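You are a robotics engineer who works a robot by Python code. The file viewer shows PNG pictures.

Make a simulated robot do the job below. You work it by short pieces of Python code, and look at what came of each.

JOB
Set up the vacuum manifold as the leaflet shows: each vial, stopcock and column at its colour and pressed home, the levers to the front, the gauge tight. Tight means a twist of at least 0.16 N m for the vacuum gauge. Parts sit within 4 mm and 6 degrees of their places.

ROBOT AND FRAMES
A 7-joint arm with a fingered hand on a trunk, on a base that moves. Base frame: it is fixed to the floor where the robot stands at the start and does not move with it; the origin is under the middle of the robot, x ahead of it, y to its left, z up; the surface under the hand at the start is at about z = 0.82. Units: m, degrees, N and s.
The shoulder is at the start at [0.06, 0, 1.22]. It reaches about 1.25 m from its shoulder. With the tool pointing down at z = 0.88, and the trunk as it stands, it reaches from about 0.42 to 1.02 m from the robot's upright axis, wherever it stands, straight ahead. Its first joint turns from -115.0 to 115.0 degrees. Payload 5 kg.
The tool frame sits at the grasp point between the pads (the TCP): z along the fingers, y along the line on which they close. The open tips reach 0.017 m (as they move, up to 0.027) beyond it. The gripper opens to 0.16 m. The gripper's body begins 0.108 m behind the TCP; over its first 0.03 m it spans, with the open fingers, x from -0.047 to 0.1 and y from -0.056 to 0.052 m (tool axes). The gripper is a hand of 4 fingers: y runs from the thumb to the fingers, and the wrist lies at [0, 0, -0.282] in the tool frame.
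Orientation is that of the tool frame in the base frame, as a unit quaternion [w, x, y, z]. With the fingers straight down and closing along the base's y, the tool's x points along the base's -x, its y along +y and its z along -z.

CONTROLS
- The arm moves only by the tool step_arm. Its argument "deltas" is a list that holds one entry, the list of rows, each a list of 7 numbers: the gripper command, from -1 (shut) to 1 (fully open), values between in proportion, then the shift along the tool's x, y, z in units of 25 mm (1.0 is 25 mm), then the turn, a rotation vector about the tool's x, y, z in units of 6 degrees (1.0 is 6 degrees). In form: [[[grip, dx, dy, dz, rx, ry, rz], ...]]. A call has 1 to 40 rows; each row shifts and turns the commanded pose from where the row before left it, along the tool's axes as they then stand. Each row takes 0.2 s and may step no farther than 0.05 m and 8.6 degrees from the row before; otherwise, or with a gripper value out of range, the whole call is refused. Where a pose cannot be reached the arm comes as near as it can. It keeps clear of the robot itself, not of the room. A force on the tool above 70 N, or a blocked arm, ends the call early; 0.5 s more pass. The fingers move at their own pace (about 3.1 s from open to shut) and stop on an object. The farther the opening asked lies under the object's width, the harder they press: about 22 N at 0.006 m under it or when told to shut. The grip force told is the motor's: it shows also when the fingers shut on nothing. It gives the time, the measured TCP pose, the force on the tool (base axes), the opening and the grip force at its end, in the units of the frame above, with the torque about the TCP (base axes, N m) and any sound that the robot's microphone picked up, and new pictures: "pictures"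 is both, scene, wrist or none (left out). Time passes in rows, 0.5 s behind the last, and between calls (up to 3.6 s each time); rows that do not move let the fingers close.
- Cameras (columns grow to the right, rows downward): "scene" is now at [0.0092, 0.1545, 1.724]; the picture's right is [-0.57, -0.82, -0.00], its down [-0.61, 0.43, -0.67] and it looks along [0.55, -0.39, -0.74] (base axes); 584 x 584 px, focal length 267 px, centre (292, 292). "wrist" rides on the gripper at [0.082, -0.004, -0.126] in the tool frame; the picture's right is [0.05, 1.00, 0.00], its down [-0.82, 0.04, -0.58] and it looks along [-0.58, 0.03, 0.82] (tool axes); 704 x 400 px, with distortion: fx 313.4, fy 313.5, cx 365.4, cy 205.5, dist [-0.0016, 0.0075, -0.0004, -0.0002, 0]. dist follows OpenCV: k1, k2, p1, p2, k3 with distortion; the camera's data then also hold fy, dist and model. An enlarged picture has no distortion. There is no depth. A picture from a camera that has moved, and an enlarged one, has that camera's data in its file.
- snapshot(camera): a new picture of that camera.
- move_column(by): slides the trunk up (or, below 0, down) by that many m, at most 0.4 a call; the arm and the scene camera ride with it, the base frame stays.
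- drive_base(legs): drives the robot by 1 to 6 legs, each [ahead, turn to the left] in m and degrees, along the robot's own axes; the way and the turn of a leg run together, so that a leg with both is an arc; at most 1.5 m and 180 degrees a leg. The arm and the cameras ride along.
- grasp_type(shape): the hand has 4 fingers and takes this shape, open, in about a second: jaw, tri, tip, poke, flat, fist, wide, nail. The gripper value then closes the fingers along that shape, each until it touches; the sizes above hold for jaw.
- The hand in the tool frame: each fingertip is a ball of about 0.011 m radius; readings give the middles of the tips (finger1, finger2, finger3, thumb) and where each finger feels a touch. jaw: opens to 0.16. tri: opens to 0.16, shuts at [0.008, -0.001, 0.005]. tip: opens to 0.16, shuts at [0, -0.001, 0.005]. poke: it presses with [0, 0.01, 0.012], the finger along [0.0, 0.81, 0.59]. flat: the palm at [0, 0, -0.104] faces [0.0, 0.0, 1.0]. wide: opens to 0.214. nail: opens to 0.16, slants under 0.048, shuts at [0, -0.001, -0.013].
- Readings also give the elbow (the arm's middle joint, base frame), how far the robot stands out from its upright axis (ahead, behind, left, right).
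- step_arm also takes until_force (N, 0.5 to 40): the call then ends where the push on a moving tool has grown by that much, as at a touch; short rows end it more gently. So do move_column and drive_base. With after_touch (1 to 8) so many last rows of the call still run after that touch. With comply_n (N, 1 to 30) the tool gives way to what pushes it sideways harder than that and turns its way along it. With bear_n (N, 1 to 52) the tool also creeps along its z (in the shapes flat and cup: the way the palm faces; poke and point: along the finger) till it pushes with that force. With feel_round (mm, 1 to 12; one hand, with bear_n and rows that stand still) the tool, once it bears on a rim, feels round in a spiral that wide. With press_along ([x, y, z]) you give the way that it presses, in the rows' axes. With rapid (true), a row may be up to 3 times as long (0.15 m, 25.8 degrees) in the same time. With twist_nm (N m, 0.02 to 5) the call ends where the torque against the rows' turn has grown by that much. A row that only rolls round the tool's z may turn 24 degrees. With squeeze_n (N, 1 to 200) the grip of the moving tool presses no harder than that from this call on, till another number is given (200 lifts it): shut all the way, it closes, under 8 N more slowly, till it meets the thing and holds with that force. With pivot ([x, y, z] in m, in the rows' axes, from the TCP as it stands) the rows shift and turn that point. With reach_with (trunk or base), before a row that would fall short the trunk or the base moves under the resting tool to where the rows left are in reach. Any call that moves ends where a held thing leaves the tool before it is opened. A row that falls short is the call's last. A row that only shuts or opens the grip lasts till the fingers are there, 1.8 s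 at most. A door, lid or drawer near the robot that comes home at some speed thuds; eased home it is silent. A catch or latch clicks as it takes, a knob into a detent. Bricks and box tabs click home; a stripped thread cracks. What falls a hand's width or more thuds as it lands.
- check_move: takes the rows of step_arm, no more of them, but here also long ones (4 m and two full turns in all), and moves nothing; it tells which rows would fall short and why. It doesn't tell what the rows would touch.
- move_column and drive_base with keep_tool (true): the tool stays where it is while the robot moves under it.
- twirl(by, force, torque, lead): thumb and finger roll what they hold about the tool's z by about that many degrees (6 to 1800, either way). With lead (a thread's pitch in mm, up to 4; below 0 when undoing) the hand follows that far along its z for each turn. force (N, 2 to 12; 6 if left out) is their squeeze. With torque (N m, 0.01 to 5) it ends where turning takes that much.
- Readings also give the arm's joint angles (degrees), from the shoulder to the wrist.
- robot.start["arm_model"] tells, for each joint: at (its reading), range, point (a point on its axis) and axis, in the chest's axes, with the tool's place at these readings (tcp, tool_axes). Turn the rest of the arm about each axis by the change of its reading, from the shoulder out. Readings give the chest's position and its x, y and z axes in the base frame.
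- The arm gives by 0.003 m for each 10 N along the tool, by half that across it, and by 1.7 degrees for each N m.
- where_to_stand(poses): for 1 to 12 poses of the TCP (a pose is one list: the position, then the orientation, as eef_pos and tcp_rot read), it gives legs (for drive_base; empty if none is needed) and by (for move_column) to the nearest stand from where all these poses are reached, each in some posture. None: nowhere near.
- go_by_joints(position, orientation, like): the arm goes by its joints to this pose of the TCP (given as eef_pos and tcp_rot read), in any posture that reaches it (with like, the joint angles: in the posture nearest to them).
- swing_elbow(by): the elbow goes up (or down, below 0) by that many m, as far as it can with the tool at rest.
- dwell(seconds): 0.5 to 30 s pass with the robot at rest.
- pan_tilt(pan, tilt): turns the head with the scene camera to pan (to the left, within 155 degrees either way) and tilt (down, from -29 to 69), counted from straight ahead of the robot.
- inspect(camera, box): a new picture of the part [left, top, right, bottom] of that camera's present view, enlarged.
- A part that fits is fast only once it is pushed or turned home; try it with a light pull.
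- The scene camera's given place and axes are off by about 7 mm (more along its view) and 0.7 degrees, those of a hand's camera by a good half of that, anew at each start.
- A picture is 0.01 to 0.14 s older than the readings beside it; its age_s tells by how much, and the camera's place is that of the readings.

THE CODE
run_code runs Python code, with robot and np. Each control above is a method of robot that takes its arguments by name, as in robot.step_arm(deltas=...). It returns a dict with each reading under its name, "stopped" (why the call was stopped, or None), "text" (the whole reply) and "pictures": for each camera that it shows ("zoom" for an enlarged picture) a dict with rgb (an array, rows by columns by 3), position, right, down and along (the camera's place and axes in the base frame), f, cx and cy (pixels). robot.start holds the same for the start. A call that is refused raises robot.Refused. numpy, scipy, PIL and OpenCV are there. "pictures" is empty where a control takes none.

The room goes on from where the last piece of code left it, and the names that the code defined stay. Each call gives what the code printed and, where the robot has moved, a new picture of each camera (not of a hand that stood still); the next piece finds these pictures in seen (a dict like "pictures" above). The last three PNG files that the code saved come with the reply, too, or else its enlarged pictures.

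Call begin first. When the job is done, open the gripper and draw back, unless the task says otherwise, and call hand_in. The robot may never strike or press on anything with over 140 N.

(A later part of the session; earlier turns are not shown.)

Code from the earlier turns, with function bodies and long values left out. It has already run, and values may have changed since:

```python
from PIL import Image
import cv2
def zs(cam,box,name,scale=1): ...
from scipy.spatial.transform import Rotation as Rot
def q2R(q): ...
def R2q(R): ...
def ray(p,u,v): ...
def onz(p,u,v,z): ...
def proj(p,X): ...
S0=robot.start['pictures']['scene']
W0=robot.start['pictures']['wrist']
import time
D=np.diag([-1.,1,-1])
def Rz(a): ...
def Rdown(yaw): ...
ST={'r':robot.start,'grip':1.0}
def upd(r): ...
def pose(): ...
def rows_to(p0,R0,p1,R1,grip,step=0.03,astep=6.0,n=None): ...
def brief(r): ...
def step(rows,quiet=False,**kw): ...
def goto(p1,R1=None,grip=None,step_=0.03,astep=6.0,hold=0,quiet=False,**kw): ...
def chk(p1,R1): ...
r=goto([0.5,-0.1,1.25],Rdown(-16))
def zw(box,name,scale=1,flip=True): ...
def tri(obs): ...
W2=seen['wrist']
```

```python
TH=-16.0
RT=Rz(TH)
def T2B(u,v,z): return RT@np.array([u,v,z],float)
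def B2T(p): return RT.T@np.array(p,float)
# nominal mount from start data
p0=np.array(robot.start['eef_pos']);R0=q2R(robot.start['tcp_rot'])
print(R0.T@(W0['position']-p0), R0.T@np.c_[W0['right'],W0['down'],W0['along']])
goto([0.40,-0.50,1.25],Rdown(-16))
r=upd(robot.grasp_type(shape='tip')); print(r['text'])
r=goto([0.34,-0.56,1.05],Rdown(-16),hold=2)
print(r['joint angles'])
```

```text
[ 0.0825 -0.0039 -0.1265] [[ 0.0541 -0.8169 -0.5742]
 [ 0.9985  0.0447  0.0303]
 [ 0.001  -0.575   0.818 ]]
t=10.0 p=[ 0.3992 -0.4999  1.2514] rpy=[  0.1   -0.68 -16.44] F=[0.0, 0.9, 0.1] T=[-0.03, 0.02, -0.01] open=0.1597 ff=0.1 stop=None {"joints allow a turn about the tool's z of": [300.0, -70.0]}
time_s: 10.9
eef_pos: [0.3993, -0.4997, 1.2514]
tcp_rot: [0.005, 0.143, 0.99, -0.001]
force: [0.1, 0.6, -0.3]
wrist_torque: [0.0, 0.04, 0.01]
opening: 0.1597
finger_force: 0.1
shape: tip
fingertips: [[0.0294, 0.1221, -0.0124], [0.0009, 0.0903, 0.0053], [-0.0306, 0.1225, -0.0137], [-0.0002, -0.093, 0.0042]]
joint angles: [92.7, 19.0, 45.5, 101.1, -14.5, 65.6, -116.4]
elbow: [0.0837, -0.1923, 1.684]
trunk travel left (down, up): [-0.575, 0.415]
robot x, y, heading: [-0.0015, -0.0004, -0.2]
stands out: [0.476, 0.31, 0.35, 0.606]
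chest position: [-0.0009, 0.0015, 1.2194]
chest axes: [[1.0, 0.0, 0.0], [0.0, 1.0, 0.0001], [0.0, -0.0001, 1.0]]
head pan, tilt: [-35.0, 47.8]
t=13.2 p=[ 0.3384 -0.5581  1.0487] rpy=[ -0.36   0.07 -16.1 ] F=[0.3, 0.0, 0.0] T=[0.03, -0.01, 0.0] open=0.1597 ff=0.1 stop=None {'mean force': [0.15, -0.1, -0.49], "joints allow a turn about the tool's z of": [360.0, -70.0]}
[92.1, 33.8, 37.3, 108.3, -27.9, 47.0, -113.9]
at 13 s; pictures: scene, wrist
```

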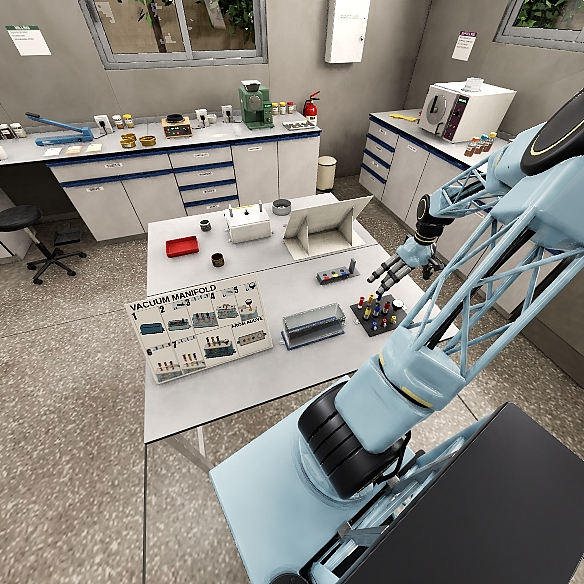

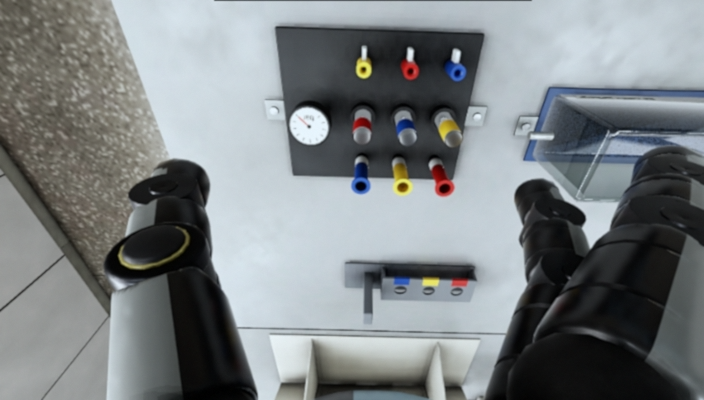

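```python
W3=seen['wrist']
F={}
for n,(a,b) in dict(gauge=((323,67),(309,126)),cb=((352,127),(360,186)),cy=((384,138),(402,186)),cr=((415,148),(444,188)),sy=((378,35),(363,69)),sr=((413,47),(410,71)),sb=((445,59),(456,72)),vr=((365,85),(362,134)),vb=((398,98),(407,136)),vy=((431,109),(452,138))).items():
    X,e=tri([(W0,*a),(W3,*b)]);F[n]=X;print(n,X,B2T(X),e)
z=zw([280,95,398,161],'a.png',2)
z=zw([345,140,463,206],'b.png',2)
z=zw([350,30,468,96],'c.png',2)
print({k:v for k,v in z.items() if k!='rgb'})
```

```text
gauge [ 0.3549 -0.6212  0.8823] [ 0.5124 -0.4993  0.8823] [0.56, 0.56]
cb [ 0.4157 -0.584   0.9114] [ 0.5606 -0.4468  0.9114] [0.1, 0.1]
cy [ 0.4318 -0.5431  0.9014] [ 0.5648 -0.403   0.9014] [0.58, 0.58]
cr [ 0.443  -0.5014  0.9026] [ 0.564  -0.3599  0.9026] [0.66, 0.66]
sy [ 0.3184 -0.5582  0.8739] [ 0.4599 -0.4488  0.8739] [0.16, 0.16]
sr [ 0.3266 -0.5181  0.8876] [ 0.4567 -0.408   0.8876] [0.03, 0.03]
sb [ 0.3377 -0.4784  0.8833] [ 0.4565 -0.3668  0.8833] [0.2, 0.2]
vr [ 0.3679 -0.5706  0.9003] [ 0.5109 -0.4471  0.9003] [0.06, 0.06]
vb [ 0.3825 -0.5297  0.8935] [ 0.5136 -0.4037  0.8935] [0.34, 0.34]
vy [ 0.3923 -0.4884  0.8977] [ 0.5117 -0.3614  0.8977] [0.79, 0.79]
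{'position': array([ 0.2584, -0.54  ,  1.1759]), 'right': array([ 0.2284,  0.9736, -0.0057]), 'down': array([ 0.7959, -0.1833,  0.577 ]), 'along': array([ 0.5607, -0.1363, -0.8167]), 'f': 1869.9, 'cx': 91.5, 'cy': 1047.7, 'age_s': 0.045}
at 13 s; pictures: a.png, b.png, c.png
```

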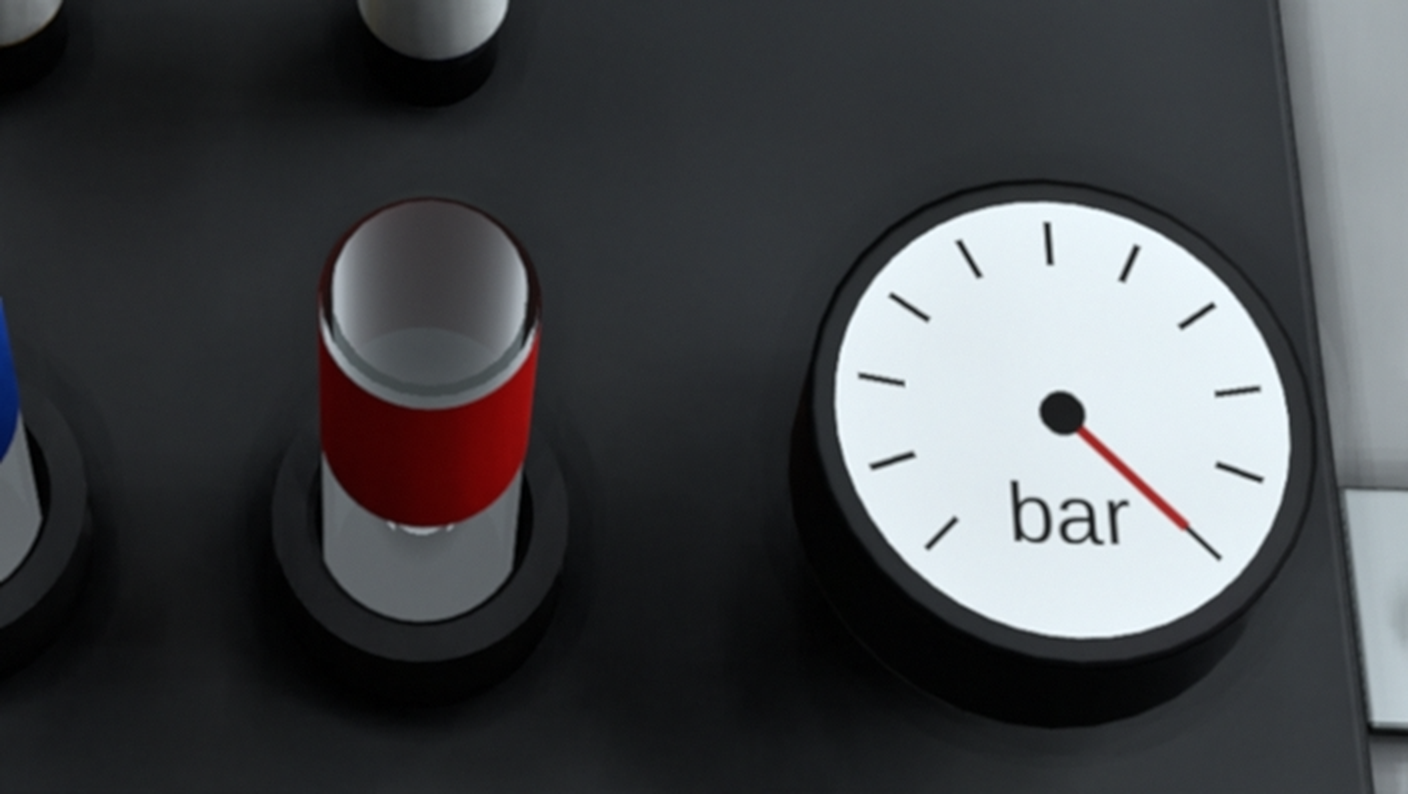

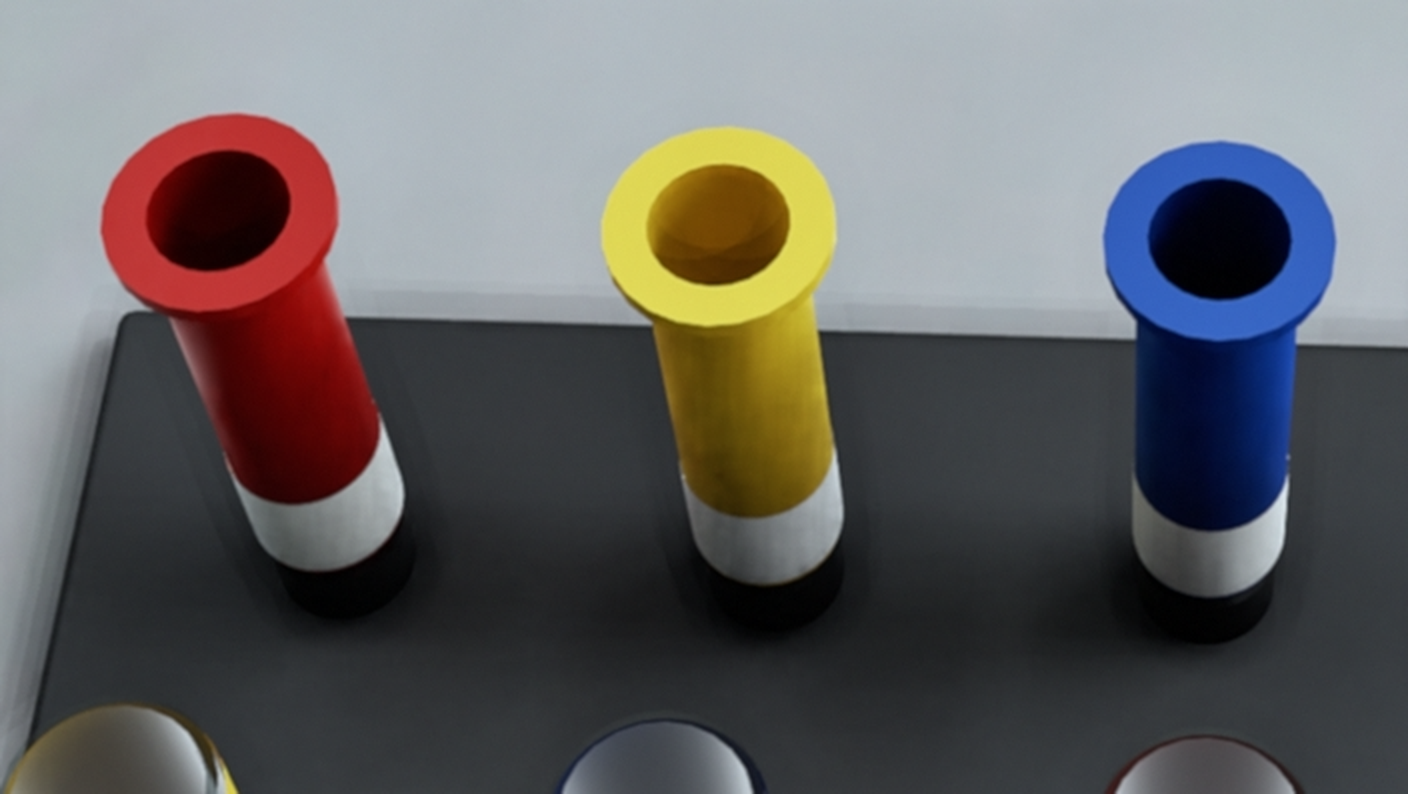

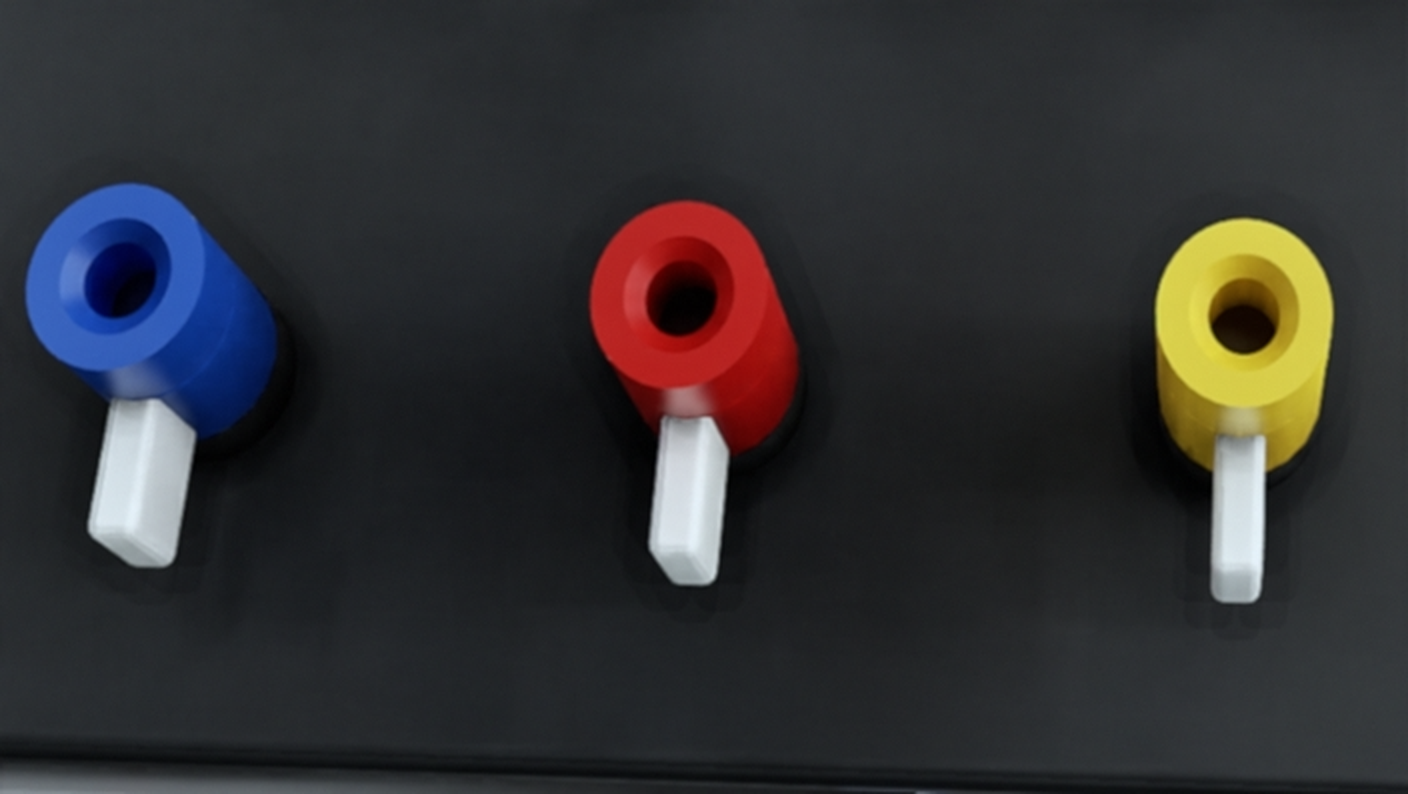

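```python
LOG=[]
ST['cp'],ST['cR']=pose()
def integ(rows):
    p,R=ST['cp'].copy(),ST['cR'].copy()
    for w in rows:
        p=p+R@(np.array(w[1:4])*0.025); R=R@Rot.from_rotvec(np.radians(np.array(w[4:7])*6)).as_matrix()
    ST['cp'],ST['cR']=p,R
def resync():
    ST['cp'],ST['cR']=pose()
def step(rows,quiet=False,**kw):
    r=None
    for i in range(0,len(rows),40):
        r=upd(robot.step_arm(deltas=[rows[i:i+40]],**kw))
        if r['stopped'] or 'bear_n' in kw or 'comply_n' in kw: resync(); break
        integ(rows[i:i+40])
    ST['grip']=rows[-1][0]
    p,R=pose()
    LOG.append((ST['cp'].copy(),ST['cR'].copy(),p,R))
    if not quiet: brief(r)
    return r
def goto(p1,R1=None,grip=None,step_=0.03,astep=6.0,hold=0,quiet=False,**kw):
    p0,R0=ST['cp'],ST['cR']
    if R1 is None: R1=R0
    if grip is None: grip=ST['grip']
    rows=rows_to(p0,R0,np.array(p1,float),R1,grip,step_,astep)+[[grip,0,0,0,0,0,0]]*hold
    return step(rows,quiet=quiet,**kw)
def snap(cam='wrist'):
    return robot.snapshot(camera=cam)['pictures'][cam]
def zoom_at(P,X,mag=6,cam='wrist'):
    u,v=proj(P,X)[0]
    Wd,Hd=(704,400) if cam=='wrist' else (584,584)
    w,h=int(round(Wd/mag)),int(round(Hd/mag))
    if not(0<u<Wd and 0<v<Hd): return None
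    l=int(np.clip(round(u-w/2),0,Wd-w));t=int(np.clip(round(v-h/2),0,Hd-h))
    return robot.inspect(camera=cam,box=[l,t,l+w,t+h])['pictures']['zoom']
VIEWS=[]
def calview():
    P=snap()
    V=dict(P=P,cp=ST['cp'].copy(),cR=ST['cR'].copy(),pose=pose(),z={})
    for n in ['gauge','cb','cy','cr']:
        V['z'][n]=zoom_at(P,F[n],4)
    VIEWS.append(V)
C=np.array([0.40,-0.57,0.89])
def vpose(yaw,h,fw,lf=0,tx=0,ty=0):
    R=Rz(yaw)@Rot.from_euler('xy',[tx,ty],degrees=True).as_matrix()@D
    return C+R@np.array([fw,-lf,-h]),R
calview()
t0=time.time()
for a in [(-16,0.10,0.01,0,0,0),(-16,0.14,0.0,0,0,-20),(-16,0.14,0.05,0,20,0),(-60,0.12,0.03,0,0,0),(-106,0.10,0.02,0,0,0),(-106,0.16,0.06,0.03,0,15)]:
    p,R=vpose(*a); r=goto(p,R,hold=3); print(r['joint angles'], (pose()[0]-ST['cp'])*1000, Rot.from_matrix(ST['cR'].T@pose()[1]).as_rotvec(degrees=True))
    calview()
print(time.time()-t0)
```

```text
t=14.5 p=[ 0.3915 -0.5684  0.9889] rpy=[  0.31   0.27 -15.87] F=[0.3, 0.1, 1.0] T=[0.02, 0.02, 0.03] open=0.1597 ff=0.0 stop=None {'mean force': [0.55, -0.3, -0.11], "joints allow a turn about the tool's z of": [350.0, -80.0]}
[84.8, 41.1, 33.8, 103.9, -31.1, 45.0, -109.0] [ 1.1126 -1.1564 -1.1   ] [-0.3087  0.2749 -0.1289]
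t=16.0 p=[ 0.3538 -0.5589  1.0236] rpy=[  0.27 -20.09 -16.05] F=[0.0, -0.9, 0.8] T=[-0.01, -0.03, -0.01] open=0.1597 ff=0.1 stop=None {'mean force': [0.18, 0.29, 0.24], "joints allow a turn about the tool's z of": [360.0, -30.0]}
[105.7, 36.1, 45.8, 117.4, -22.3, 24.6, -123.4] [-0.1721 -2.0983  2.043 ] [-0.2591 -0.087   0.0425]
t=17.8 p=[ 0.3385 -0.6039  1.0228] rpy=[ 20.2    0.23 -15.72] F=[0.3, -0.5, 0.3] T=[-0.04, -0.02, 0.03] open=0.1597 ff=0.1 stop=None {'mean force': [-0.1, 0.14, 0.27], "joints allow a turn about the tool's z of": [350.0, -50.0]}
[93.9, 48.0, 36.6, 89.2, -14.3, 66.0, -130.1] [-0.2386 -1.6539  1.243 ] [-0.2043  0.3143 -0.1782]
t=20.5 p=[ 0.3855 -0.5449  1.0115] rpy=[  0.08   0.31 -59.75] F=[0.0, 0.6, 0.7] T=[-0.04, -0.02, 0.0] open=0.1597 ff=0.2 stop=None {'mean force': [0.09, -0.02, 0.01], "joints allow a turn about the tool's z of": [310.0, -130.0]}
[73.9, 34.0, 18.9, 107.1, -15.5, 41.7, -76.4] [ 0.5    -0.8808  1.5   ] [-0.0839  0.3131 -0.2544]
t=22.7 p=[ 0.4053 -0.5531  0.9904] rpy=[  -0.2     0.3  -105.69] F=[-0.1, 0.1, -0.1] T=[-0.01, 0.01, 0.04] open=0.1597 ff=0.0 stop=None {'mean force': [-0.15, 0.02, -0.27], "joints allow a turn about the tool's z of": [260.0, -180.0]}
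[63.0, 35.8, 6.5, 104.8, -5.7, 40.1, -37.5] [-0.2127 -2.3252  0.4   ] [ 0.2056  0.2984 -0.3127]
t=24.0 p=[ 0.377  -0.5483  1.0617] rpy=[  -0.04   15.01 -105.83] F=[0.2, -0.4, 0.8] T=[0.0, -0.02, -0.03] open=0.1597 ff=0.1 stop=None {'mean force': [-0.19, 0.58, 0.53], "joints allow a turn about the tool's z of": [270.0, -150.0]}
[74.4, 34.7, 13.8, 98.1, 2.8, 59.1, -48.3] [ 1.2776 -2.4727  1.6227] [ 0.0803  0.0061 -0.1684]
39.13695931434631
at 24 s; pictures: scene, wrist, 065_zoom.png, 066_zoom.png, 067_zoom.png
```

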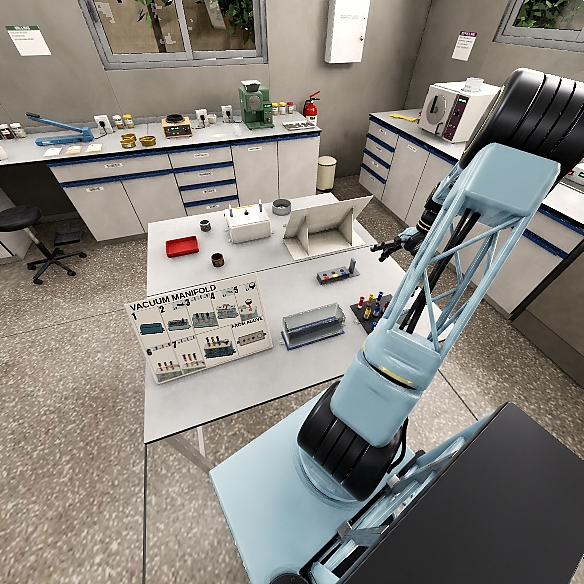

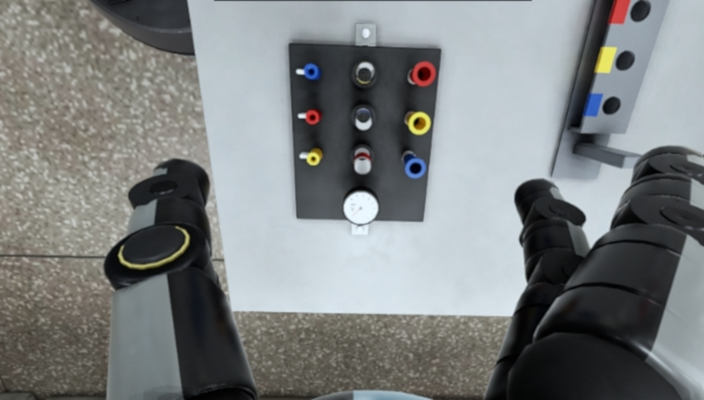

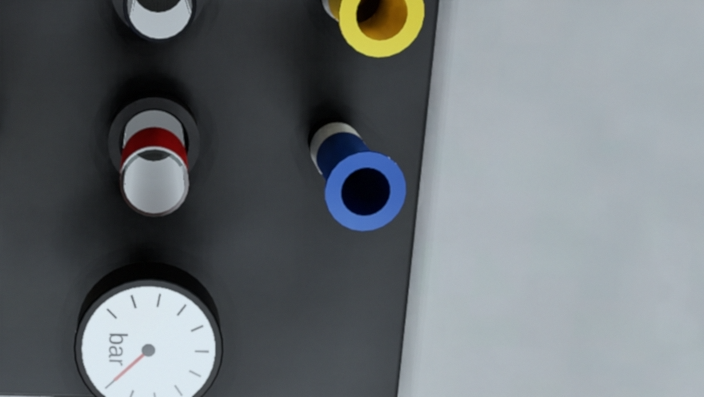

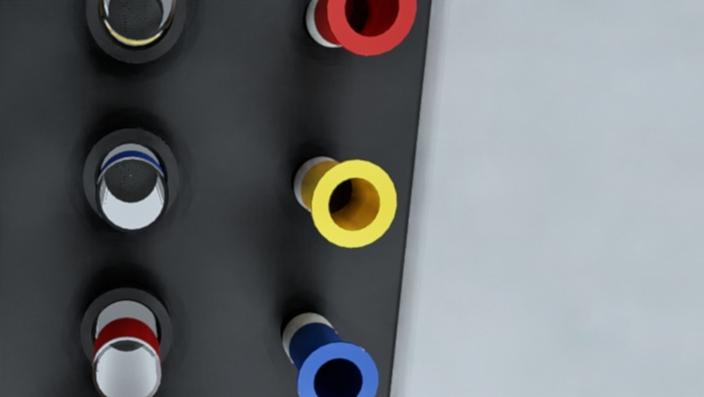

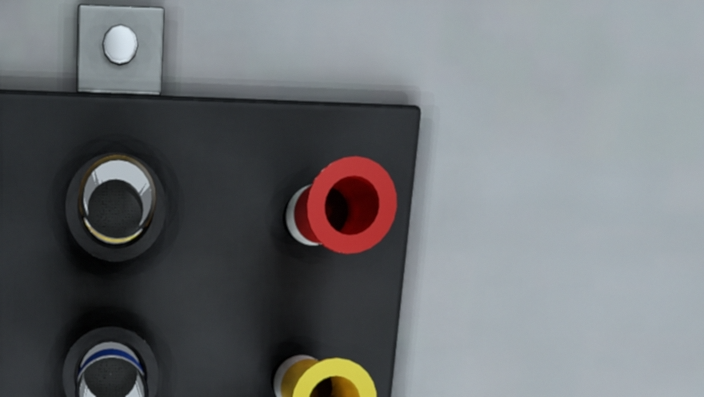

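```python
def blank(): Image.new('RGB',(8,8)).save('blank.png')
for a in [(-150,0.12,0.03,0,0,0),(-196,0.10,0.02,0,0,0),(-196,0.15,0.05,0,0,10),(-235,0.12,0.03,0,0,0),(-170,0.15,0.06,0.02,0,0),(-106,0.14,0.02,0,-20,0),(-106,0.14,0.02,0,20,0),(-45,0.16,0.02,-0.03,-15,10),(-16,0.07,0.0,0,0,0)]:
    p,R=vpose(*a); r=goto(p,R,hold=3,quiet=True); print(r['stopped'],r['joint angles'], (pose()[0]-ST['cp'])*1000, Rot.from_matrix(ST['cR'].T@pose()[1]).as_rotvec(degrees=True))
    calview()
blank()
```

```text
None [54.4, 35.4, -3.0, 102.0, 2.4, 43.1, 1.4] [ 0.3192 -2.9     1.    ] [ 0.3913 -0.1324 -0.0178]
None [47.4, 38.9, -14.4, 100.0, 13.4, 43.4, 37.3] [ 0.9748 -1.4873  1.1   ] [ 0.5355 -0.3067  0.2116]
None [53.2, 31.5, -9.7, 104.7, 19.7, 38.8, 29.7] [ 1.4053 -1.3071  0.5964] [ 0.0267 -0.0395 -0.1928]
None [42.1, 40.0, -23.6, 97.1, 20.4, 47.5, 70.0] [ 0.2927 -2.3254  1.1   ] [ 0.0446 -0.4109 -0.3318]
None [47.1, 33.7, -9.0, 100.8, 6.9, 46.2, 20.5] [-0.0155 -1.515   0.7   ] [ 0.2483 -0.2084 -0.0983]
None [51.5, 44.6, 1.3, 84.6, -13.1, 68.4, -28.0] [-0.4407 -0.4269  0.343 ] [ 0.3447  0.1137 -0.4116]
None [85.5, 28.0, 20.9, 119.8, 15.8, 22.2, -66.1] [-1.7848 -2.1235  1.343 ] [ 0.2838  0.1638 -0.1297]
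None [54.8, 37.5, 11.3, 96.5, -25.2, 59.7, -76.7] [ 1.1316 -0.6765  1.5734] [-0.2809  0.3475 -0.6431]
None [76.6, 41.6, 23.3, 102.9, -23.4, 40.9, -114.9] [ 0.  -0.4 -0.1] [-0.406   0.4042 -0.4851]
at 45 s; pictures: scene, wrist, blank.png
```

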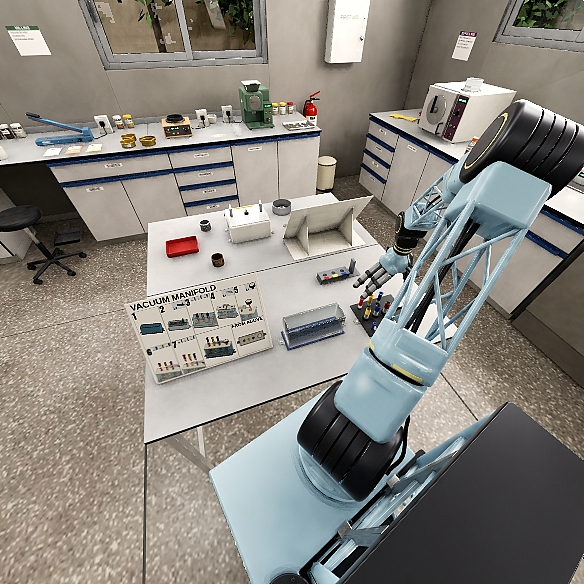

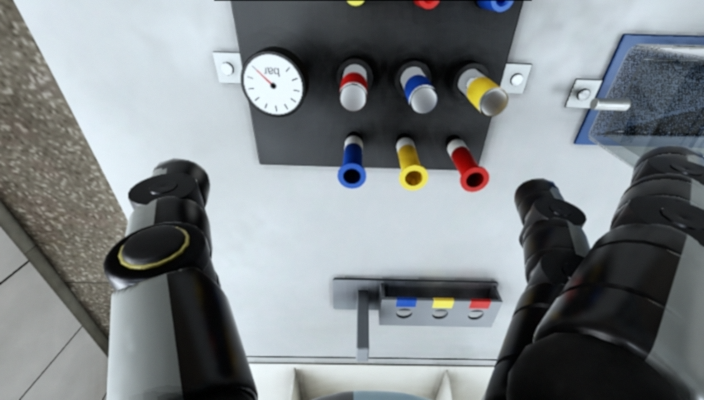

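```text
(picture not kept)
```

```python
from scipy import ndimage as ndi
from scipy.optimize import least_squares
def rectify(z,X,half=0.03,res=0.0001,halfv=None):
    # top-down view in the table frame: up = +u (away), left = +v
    halfv=halfv or half
    nu=int(round(half/res));nv=int(round(halfv/res))
    a,b=np.meshgrid(np.arange(-nu,nu+1),np.arange(-nv,nv+1),indexing='ij')
    P=np.array(X)+(RT@np.stack([-a.ravel()*res,-b.ravel()*res,0*a.ravel()])).T
    uv=proj(z,P).astype(np.float32)
    return cv2.remap(z['rgb'],uv[:,0].reshape(a.shape),uv[:,1].reshape(a.shape),cv2.INTER_LINEAR)
def chanf(rgb,ch):
    f=rgb.astype(float)
    if ch=='max': return f.max(2)
    if ch=='min': return f.min(2)
    if ch=='g': return f.mean(2)
    if ch=='sat': return f.max(2)-f.min(2)
    if ch=='r': return f[...,0]
    if ch=='b': return f[...,2]
    if ch=='G': return f[...,1]
def fit_circle(z,X,r,ch,sign,search=0.012,rtol=0.12,res=0.0001,arc=None,dbg=None):
    # sign=+1: brighter outside
    half=r*(1+rtol)+search+0.002
    im=rectify(z,X,half,res);g=ndi.gaussian_filter(chanf(im,ch),1.5)
    gy,gx=np.gradient(g);n=g.shape[0]//2
    valid=ndi.binary_erosion(im.sum(2)>0,iterations=6,border_value=1)|ndi.binary_erosion(ndi.binary_fill_holes(im.sum(2)>0),iterations=6)
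    gx=gx*valid;gy=gy*valid
    m=np.hypot(gx,gy)+1e-6;w=np.minimum(m,6)/m
    best=None
    th=np.linspace(0,2*np.pi,120,endpoint=False)
    if arc is not None:
        th=np.radians(np.linspace(arc[0],arc[1],100))
    for rr in np.linspace(r*(1-rtol),r*(1+rtol),9)/res:
        k=int(rr)+2;kx=np.zeros((2*k+1,2*k+1),np.float32);ky=kx.copy()
        for t in th:
            i,j=int(round(k+rr*np.sin(t))),int(round(k+rr*np.cos(t)));kx[i,j]+=np.cos(t);ky[i,j]+=np.sin(t)
        s=sign*(cv2.filter2D((gx*w).astype(np.float32),-1,kx)+cv2.filter2D((gy*w).astype(np.float32),-1,ky))
        sr=int(search/res);sub=s[n-sr:n+sr+1,n-sr:n+sr+1]
        i,j=np.unravel_index(sub.argmax(),sub.shape)
        if best is None or sub[i,j]>best[0]: best=(sub[i,j],i+n-sr,j+n-sr,rr)
    _,ci,cj,rr=best;par=np.array([ci,cj,rr],float)
    for it,wd in enumerate([8,4]):
        ds=np.arange(-wd,wd+.01,0.25)
        I=par[0]+np.outer(np.sin(th),par[2]+ds);J=par[1]+np.outer(np.cos(th),par[2]+ds)
        gr=sign*(ndi.map_coordinates(gx,[I,J],order=1)*np.cos(th)[:,None]+ndi.map_coordinates(gy,[I,J],order=1)*np.sin(th)[:,None])
        k=gr.argmax(1);ok=(gr.max(1)>0.7)&(k>0)&(k<len(ds)-1)
        if ok.sum()<20: return None
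        pi=I[np.arange(len(th)),k][ok];pj=J[np.arange(len(th)),k][ok]
        s=least_squares(lambda q:np.hypot(pi-q[0],pj-q[1])-q[2],par,loss='cauchy',f_scale=0.7);par=s.x
    Xc=np.array(X)+RT@np.array([-(par[0]-n)*res,-(par[1]-n)*res,0])
    q=np.mean(np.abs(s.fun)<1.2)*ok.mean()
    if dbg is not None:
        o=im.copy();cv2.circle(o,(int(par[1]*16),int(par[0]*16)),int(par[2]*16),(0,255,0),1,cv2.LINE_AA,4);dbg.append(o)
    return dict(X=Xc,r=par[2]*res,q=q,uv=proj(z,Xc)[0])
def sheet(ims,name,cols=8,sz=170):
    rows=(len(ims)+cols-1)//cols;S=Image.new('RGB',(cols*sz,rows*sz))
    for i,im in enumerate(ims): S.paste(Image.fromarray(im).resize((sz,sz),Image.LANCZOS),((i%cols)*sz,(i//cols)*sz))
    S.save(name)
F['cb'][2]=0.903
SPEC=dict(gauge=(0.0185,'min',-1),cb=(0.0052,'max',1),cy=(0.0052,'max',1),cr=(0.0052,'max',1))
OBS=[];dbg=[]
for i,V in enumerate(VIEWS):
    for n,(r,ch,sg) in SPEC.items():
        z=V['z'][n]
        if z is None: continue
        c=fit_circle(z,F[n],r,ch,sg,search=0.014,rtol=0.15,dbg=dbg)
        if c is None: print(i,n,'fail');continue
        xn=(c['uv'][0]-z['cx'])/z['f'];yn=(c['uv'][1]-z['cy'])/z['f']
        dep=(c['X']-z['position'])@z['along']
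        OBS.append((i,n,xn,yn,c['r']/dep,c['q']))
print([(o[0],o[1],round(o[5],2)) for o in OBS if o[5]<0.8])
sheet(dbg,'a.png')
```

```text
[]
at 45 s; pictures: a.png
```

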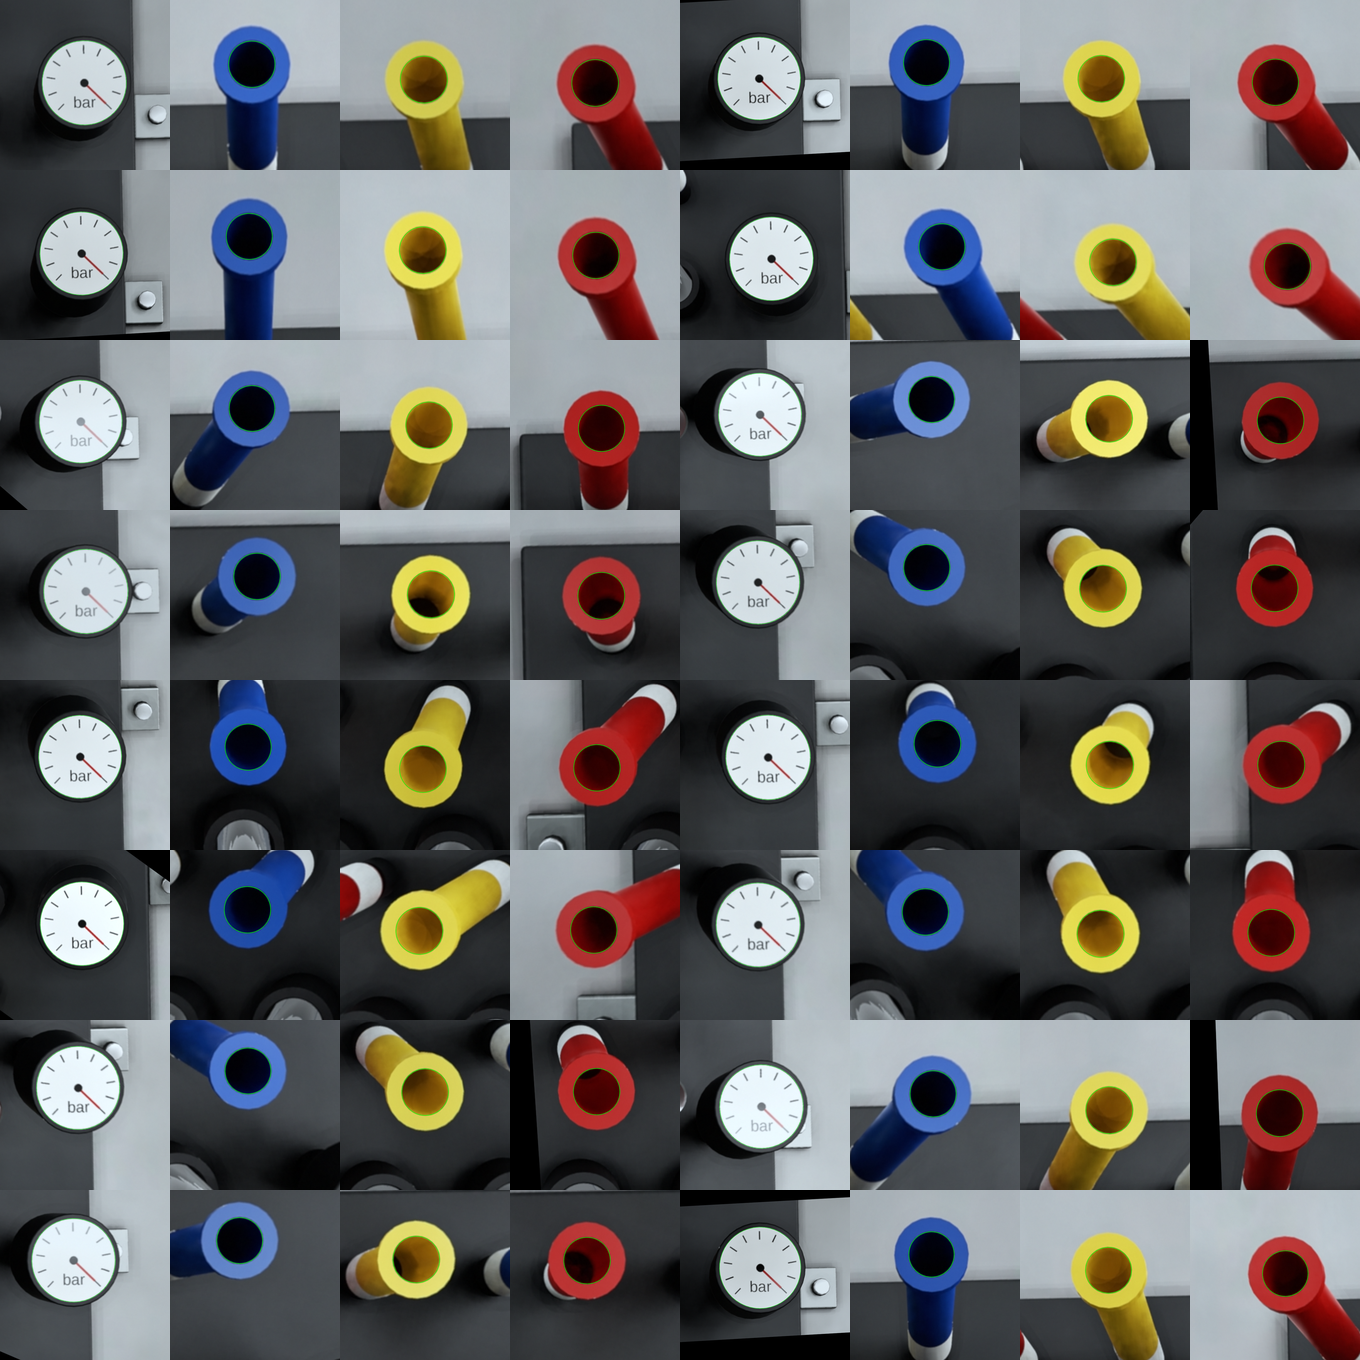

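```python
def camR(P):
    M=np.c_[P['right'],P['down'],P['along']];U,_,Vt=np.linalg.svd(M);return U@Vt
Mt=[];MR=[]
for V in VIEWS:
    p,R=V['pose'];Mt.append(R.T@(V['P']['position']-p));MR.append(R.T@camR(V['P']))
Mt0=np.mean(Mt,0);MR0=Rot.from_matrix(MR).mean().as_matrix()
print(Mt0,np.std(Mt,0),np.std([Rot.from_matrix(MR0.T@m).as_rotvec(degrees=True) for m in MR],0))
names=list(SPEC)
def toolpose_from_cam(P):
    R=camR(P)@MR0.T;return P['position']-R@Mt0,R
# constant offset of commanded frame
dps=np.array([toolpose_from_cam(V['P'])[0]-V['cp'] for V in VIEWS]);print('dp',dps.mean(0)*1000,dps.std(0)*1000)
drs=np.array([Rot.from_matrix(toolpose_from_cam(V['P'])[1]@V['cR'].T).as_rotvec(degrees=True) for V in VIEWS]);print('dr',drs.mean(0),drs.std(0))
def BA(mode,sp=0.0006,sr=0.15):
    nv=len(VIEWS)
    base=[]
    for V in VIEWS:
        if mode=='meas': base.append(toolpose_from_cam(V['P']))
        else:
            Q=Rot.from_rotvec(drs.mean(0),degrees=True).as_matrix();c=np.mean([W['cp'] for W in VIEWS],0)
            base.append((c+Q@(V['cp']-c)+dps.mean(0),Q@V['cR']))
    x0=np.r_[np.zeros(6),np.concatenate([F[n] for n in names]),np.zeros(6*nv)]
    def res(x):
        t=Mt0+x[:3];Rm=MR0@Rot.from_rotvec(x[3:6]).as_matrix();Xs=x[6:18].reshape(4,3);e=x[18:].reshape(nv,6)
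        dR=Rot.from_rotvec(e[:,3:]).as_matrix()
        out=[]
        for i,n,xn,yn,_,q in OBS:
            p,R=base[i];R=dR[i]@R;p=p+e[i,:3]
            c=(R@Rm).T@(Xs[names.index(n)]-p-R@t)
            out+=[(c[0]/c[2]-xn)/0.0003,(c[1]/c[2]-yn)/0.0003]
        return np.r_[out,(e[:,:3]/sp).ravel(),(e[:,3:]/np.radians(sr)).ravel(),x[:3]/0.004,x[3:6]/np.radians(0.5)]
    s=least_squares(res,x0,x_scale=0.001)
    e=s.x[18:].reshape(nv,6);cov=np.linalg.inv(s.jac.T@s.jac)
    print(mode,'cost',2*s.cost,'img rms',np.sqrt(np.mean(s.fun[:2*len(OBS)]**2)),'mount',s.x[:3]*1000,np.degrees(s.x[3:6]),'sd',np.sqrt(np.diag(cov))[:3]*1000,np.degrees(np.sqrt(np.diag(cov))[3:6]))
    print(' view err',e[:,:3].std(0)*1000,np.degrees(e[:,3:].std(0)))
    for n,X in zip(names,s.x[6:18].reshape(4,3)): print('  ',n,X,B2T(X))
    return s,base
s1,b1=BA('meas');s2,b2=BA('cmd')
```

```text
[ 0.0816 -0.0045 -0.1259] [0.001  0.0009 0.0009] [0.062  0.0776 0.0946]
dp [ 0.0981 -1.363   0.8949] [0.8519 0.9425 0.8516]
dr [0.286  0.1137 0.1972] [0.188  0.1016 0.1316]
meas cost 73.61163490015124 img rms 0.21313818449758137 mount [ 6.5867  0.087  -7.8526] [ 0.0464 -0.0691 -0.129 ] sd [0.6738 0.5311 1.3984] [0.0893 0.1391 0.2081]
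 view err [0.6908 0.551  0.6139] [0.07   0.0636 0.0683]
   gauge [ 0.3554 -0.6248  0.8704] [ 0.5138 -0.5027  0.8704]
   cb [ 0.4229 -0.5853  0.8953] [ 0.5678 -0.4461  0.8953]
   cy [ 0.4343 -0.5416  0.8954] [ 0.5668 -0.4009  0.8954]
   cr [ 0.4458 -0.4978  0.8954] [ 0.5658 -0.3556  0.8954]
cmd cost 53.277286506344005 img rms 0.20193513419853956 mount [ 5.7598  0.5264 -4.4169] [-0.0683 -0.0971 -0.0423] sd [0.6729 0.529  1.3966] [0.0894 0.1397 0.2089]
 view err [0.4207 0.5041 0.4927] [0.0958 0.0685 0.0822]
   gauge [ 0.3559 -0.6242  0.8702] [ 0.5141 -0.5019  0.8702]
   cb [ 0.4228 -0.5852  0.8948] [ 0.5677 -0.446   0.8948]
   cy [ 0.4342 -0.5419  0.8949] [ 0.5667 -0.4012  0.8949]
   cr [ 0.4456 -0.4986  0.8949] [ 0.5658 -0.3565  0.8949]
at 45 s; pictures: none, as the robot has not moved
```

```python
Mt0=np.array([0.082,-0.004,-0.126])
de=np.array([V['pose'][0]-V['cp'] for V in VIEWS]);dc=np.array([toolpose_from_cam(V['P'])[0]-V['cp'] for V in VIEWS])
dre=np.array([Rot.from_matrix(V['pose'][1]@V['cR'].T).as_rotvec(degrees=True) for V in VIEWS])
print(de.mean(0)*1e3,de.std(0)*1e3,dc.mean(0)*1e3,dc.std(0)*1e3,[np.corrcoef(de[:,i],dc[:,i])[0,1].round(2) for i in range(3)])
print(dre.mean(0),dre.std(0),[np.corrcoef(dre[:,i],drs[:,i])[0,1].round(2) for i in range(3)])
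# true view poses from the BA, compare
e=s2.x[18:].reshape(-1,6)
tp=np.array([b[0] for b in b2])+e[:,:3]-np.array([V['cp'] for V in VIEWS])
tr=np.array([Rot.from_matrix(Rot.from_rotvec(e[i,3:]).as_matrix()@b2[i][1]@VIEWS[i]['cR'].T).as_rotvec(degrees=True) for i in range(len(VIEWS))])
print('true vs eef',[np.corrcoef(de[:,i],tp[:,i])[0,1].round(2) for i in range(3)],'vs cam',[np.corrcoef(dc[:,i],tp[:,i])[0,1].round(2) for i in range(3)])
print('rot true vs eef',[np.corrcoef(dre[:,i],tr[:,i])[0,1].round(2) for i in range(3)],'vs cam',[np.corrcoef(drs[:,i],tr[:,i])[0,1].round(2) for i in range(3)])
print(np.c_[tp*1000,tr].round(2))
```

```text
[ 0.2593 -1.4843  0.8353] [0.7886 0.824  0.7698] [-0.0635 -1.5109  0.8135] [0.879  0.9762 0.8165] [np.float64(0.37), np.float64(0.2), np.float64(0.43)]
[0.2881 0.1403 0.195 ] [0.1818 0.1186 0.1765] [np.float64(0.97), np.float64(0.86), np.float64(0.77)]
true vs eef [np.float64(0.63), np.float64(0.41), np.float64(0.66)] vs cam [np.float64(0.19), np.float64(0.64), np.float64(0.42)]
rot true vs eef [np.float64(0.87), np.float64(0.44), np.float64(0.87)] vs cam [np.float64(0.88), np.float64(0.47), np.float64(0.78)]
[[ 0.01 -1.99  0.46  0.23  0.19  0.1 ]
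 [ 0.11 -1.08 -0.28  0.27  0.15  0.2 ]
 [-0.25 -2.03  1.83  0.22  0.1   0.12]
 [ 0.41 -1.24  0.38  0.27  0.15  0.22]
 [ 0.57 -1.52  1.12  0.3   0.02  0.14]
 [ 0.04 -1.25  0.75  0.36  0.04  0.2 ]
 [ 0.49 -2.86  0.92  0.05  0.03  0.25]
 [-0.38 -1.75  1.05  0.23  0.19  0.07]
 [ 0.29 -0.47  1.    0.46  0.08  0.04]
 [ 1.2  -1.24  0.58  0.23 -0.02  0.2 ]
 [ 0.48 -1.37  1.59  0.3   0.12  0.16]
 [ 0.22 -1.64  0.98  0.2   0.1   0.16]
 [-0.34 -1.21  0.7   0.31  0.19  0.27]
 [-0.67 -1.32  1.45  0.24  0.23  0.22]
 [-0.22 -0.37  0.63  0.45  0.11  0.34]
 [-0.39 -0.47  1.16  0.37  0.12  0.34]]
at 45 s; pictures: none, as the robot has not moved
```

```python
offp=(de.mean(0)+dc.mean(0))/2;offr=(dre.mean(0)+drs.mean(0))/2
Q=Rot.from_rotvec(offr,degrees=True).as_matrix();cm=np.mean([W['cp'] for W in VIEWS],0)
def fuse(cp,cR,pe,Re,P):
    pc,Rc=toolpose_from_cam(P)
    p=cp+0.25*(pe-cp)+0.25*(pc-cp)
    rv=0.3*Rot.from_matrix(Re@cR.T).as_rotvec()+0.3*Rot.from_matrix(Rc@cR.T).as_rotvec()
    return p,Rot.from_rotvec(rv).as_matrix()@cR
base=[fuse(cm+Q@(V['cp']-cm)+offp,Q@V['cR'],*V['pose'],V['P']) for V in VIEWS]
nv=len(VIEWS)
def res(x):
    t=Mt0+x[:3];Rm=MR0@Rot.from_rotvec(x[3:6]).as_matrix();Xs=x[6:18].reshape(4,3);e=x[18:].reshape(nv,6)
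    dR=Rot.from_rotvec(e[:,3:]).as_matrix();out=[]
    for i,n,xn,yn,_,q in OBS:
        p,R=base[i];R=dR[i]@R;p=p+e[i,:3]
        c=(R@Rm).T@(Xs[names.index(n)]-p-R@t)
        out+=[(c[0]/c[2]-xn)/0.00015,(c[1]/c[2]-yn)/0.00015]
    return np.r_[out,(e[:,:3]/0.0004).ravel(),(e[:,3:]/np.radians(0.08)).ravel(),x[:3]/0.004,x[3:6]/np.radians(0.5)]
s=least_squares(res,np.r_[np.zeros(6),np.concatenate([F[n] for n in names]),np.zeros(6*nv)],x_scale=0.001)
e=s.x[18:].reshape(nv,6);cov=np.linalg.inv(s.jac.T@s.jac)
print(2*s.cost,s.x[:3]*1000,np.degrees(s.x[3:6]),np.sqrt(np.diag(cov))[:3]*1000,e[:,:3].std(0)*1000,np.degrees(e[:,3:].std(0)))
MT=Mt0+s.x[:3];MRc=MR0@Rot.from_rotvec(s.x[3:6]).as_matrix()
for n,X in zip(names,s.x[6:18].reshape(4,3)): F[n]=X.copy();print(n,X,B2T(X))
ST['cp']=cm+Q@(ST['cp']-cm)+offp;ST['cR']=Q@ST['cR'];ST['n']=16
def resync():
    ST['cp'],ST['cR']=pose();ST['n']=1
def kal(p,R=None):
    ST['n']=min(ST['n']+1,20);g=1/ST['n']
    ST['cp']=ST['cp']+g*(p-ST['cp'])
    if R is not None: ST['cR']=Rot.from_rotvec(g*Rot.from_matrix(R@ST['cR'].T).as_rotvec()).as_matrix()@ST['cR']
def step(rows,quiet=False,**kw):
    r=None
    for i in range(0,len(rows),40):
        r=upd(robot.step_arm(deltas=[rows[i:i+40]],**kw))
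        if r['stopped'] or 'bear_n' in kw or 'comply_n' in kw: resync(); break
        integ(rows[i:i+40])
        p,R=pose();d=np.linalg.norm(p-ST['cp'])
        if np.linalg.norm(r['force'])<3.5:
            if d>0.005: print('!! off by',(p-ST['cp'])*1000)
            elif np.abs(np.array(rows)[:,1:]).max()>0: kal(p,R)
    ST['grip']=rows[-1][0]
    if not quiet: brief(r)
    return r
def fix(z,tp):
    z=dict(z);p,R=tp;Rc=R@MRc
    z['position']=p+R@MT;z['right'],z['down'],z['along']=Rc[:,0],Rc[:,1],Rc[:,2];z['tool']=tp
    return z
def look(loaded=False):
    P=snap()
    if loaded:
        pc,Rc=toolpose_from_cam(P);pe,Re=pose();tp=((pc+pe)/2,Rc)
    else:
        if ST.get('last_look') is None or np.linalg.norm(ST['last_look']-P['position'])>1e-6: kal(toolpose_from_cam(P)[0])
        tp=fuse(ST['cp'],ST['cR'],*pose(),P)
    ST['last_look']=P['position'].copy()
    ST['tp']=tp;ST['P']=fix(P,tp);return ST['P']
def zat(X,mag=4):
    z=zoom_at(ST['P'],X,mag)
    return None if z is None else fix(z,ST['tp'])
def zbox(box):
    return fix(robot.inspect(camera='wrist',box=[int(b) for b in box])['pictures']['zoom'],ST['tp'])
def show(z,name,scale=2,flip=False,pts=None,lines=None):
    im=cv2.resize(z['rgb'],None,fx=scale,fy=scale,interpolation=cv2.INTER_CUBIC)
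    f=lambda uv:((uv+0.5)*scale-0.5)
    for L in (lines or []):
        cv2.polylines(im,[(f(proj(z,np.array(L)))*16).astype(np.int32)],False,(0,255,0),1,cv2.LINE_AA,4)
    if pts is not None:
        for uv in f(proj(z,np.array(pts))): cv2.drawMarker(im,(int(round(uv[0])),int(round(uv[1]))),(255,0,255),cv2.MARKER_CROSS,14,1)
    if flip: im=im[::-1,::-1]
    Image.fromarray(np.ascontiguousarray(im)).save(name)
goto(T2B(0.52,-0.38,1.05),Rdown(-16),quiet=True)
r=goto(T2B(0.51,-0.16,1.05),Rdown(-16),hold=2)
P=look()
zc1=zat(T2B(0.506,-0.125,0.87),2.2);show(zc1,'a.png',2,True)
```

```text
55.89250789340376 [ 6.0917 -0.0886 -6.4188] [-0.0083 -0.0789 -0.076 ] [0.4228 0.324  0.9328] [0.3493 0.3161 0.334 ] [0.0426 0.0335 0.039 ]
gauge [ 0.3555 -0.6247  0.8702] [ 0.5139 -0.5025  0.8702]
cb [ 0.4228 -0.5854  0.8949] [ 0.5678 -0.4462  0.8949]
cy [ 0.4343 -0.5418  0.895 ] [ 0.5668 -0.4011  0.895 ]
cr [ 0.4458 -0.4982  0.895 ] [ 0.5659 -0.356   0.895 ]
t=48.5 p=[ 0.4444 -0.2939  1.0502] rpy=[ -0.02   0.11 -15.87] F=[0.8, 0.7, 0.0] T=[0.0, 0.02, 0.0] open=0.1597 ff=0.0 stop=None {'mean force': [0.16, 0.85, 0.21], "joints allow a turn about the tool's z of": [340.0, -120.0]}
at 48 s; pictures: scene, wrist, a.png
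```

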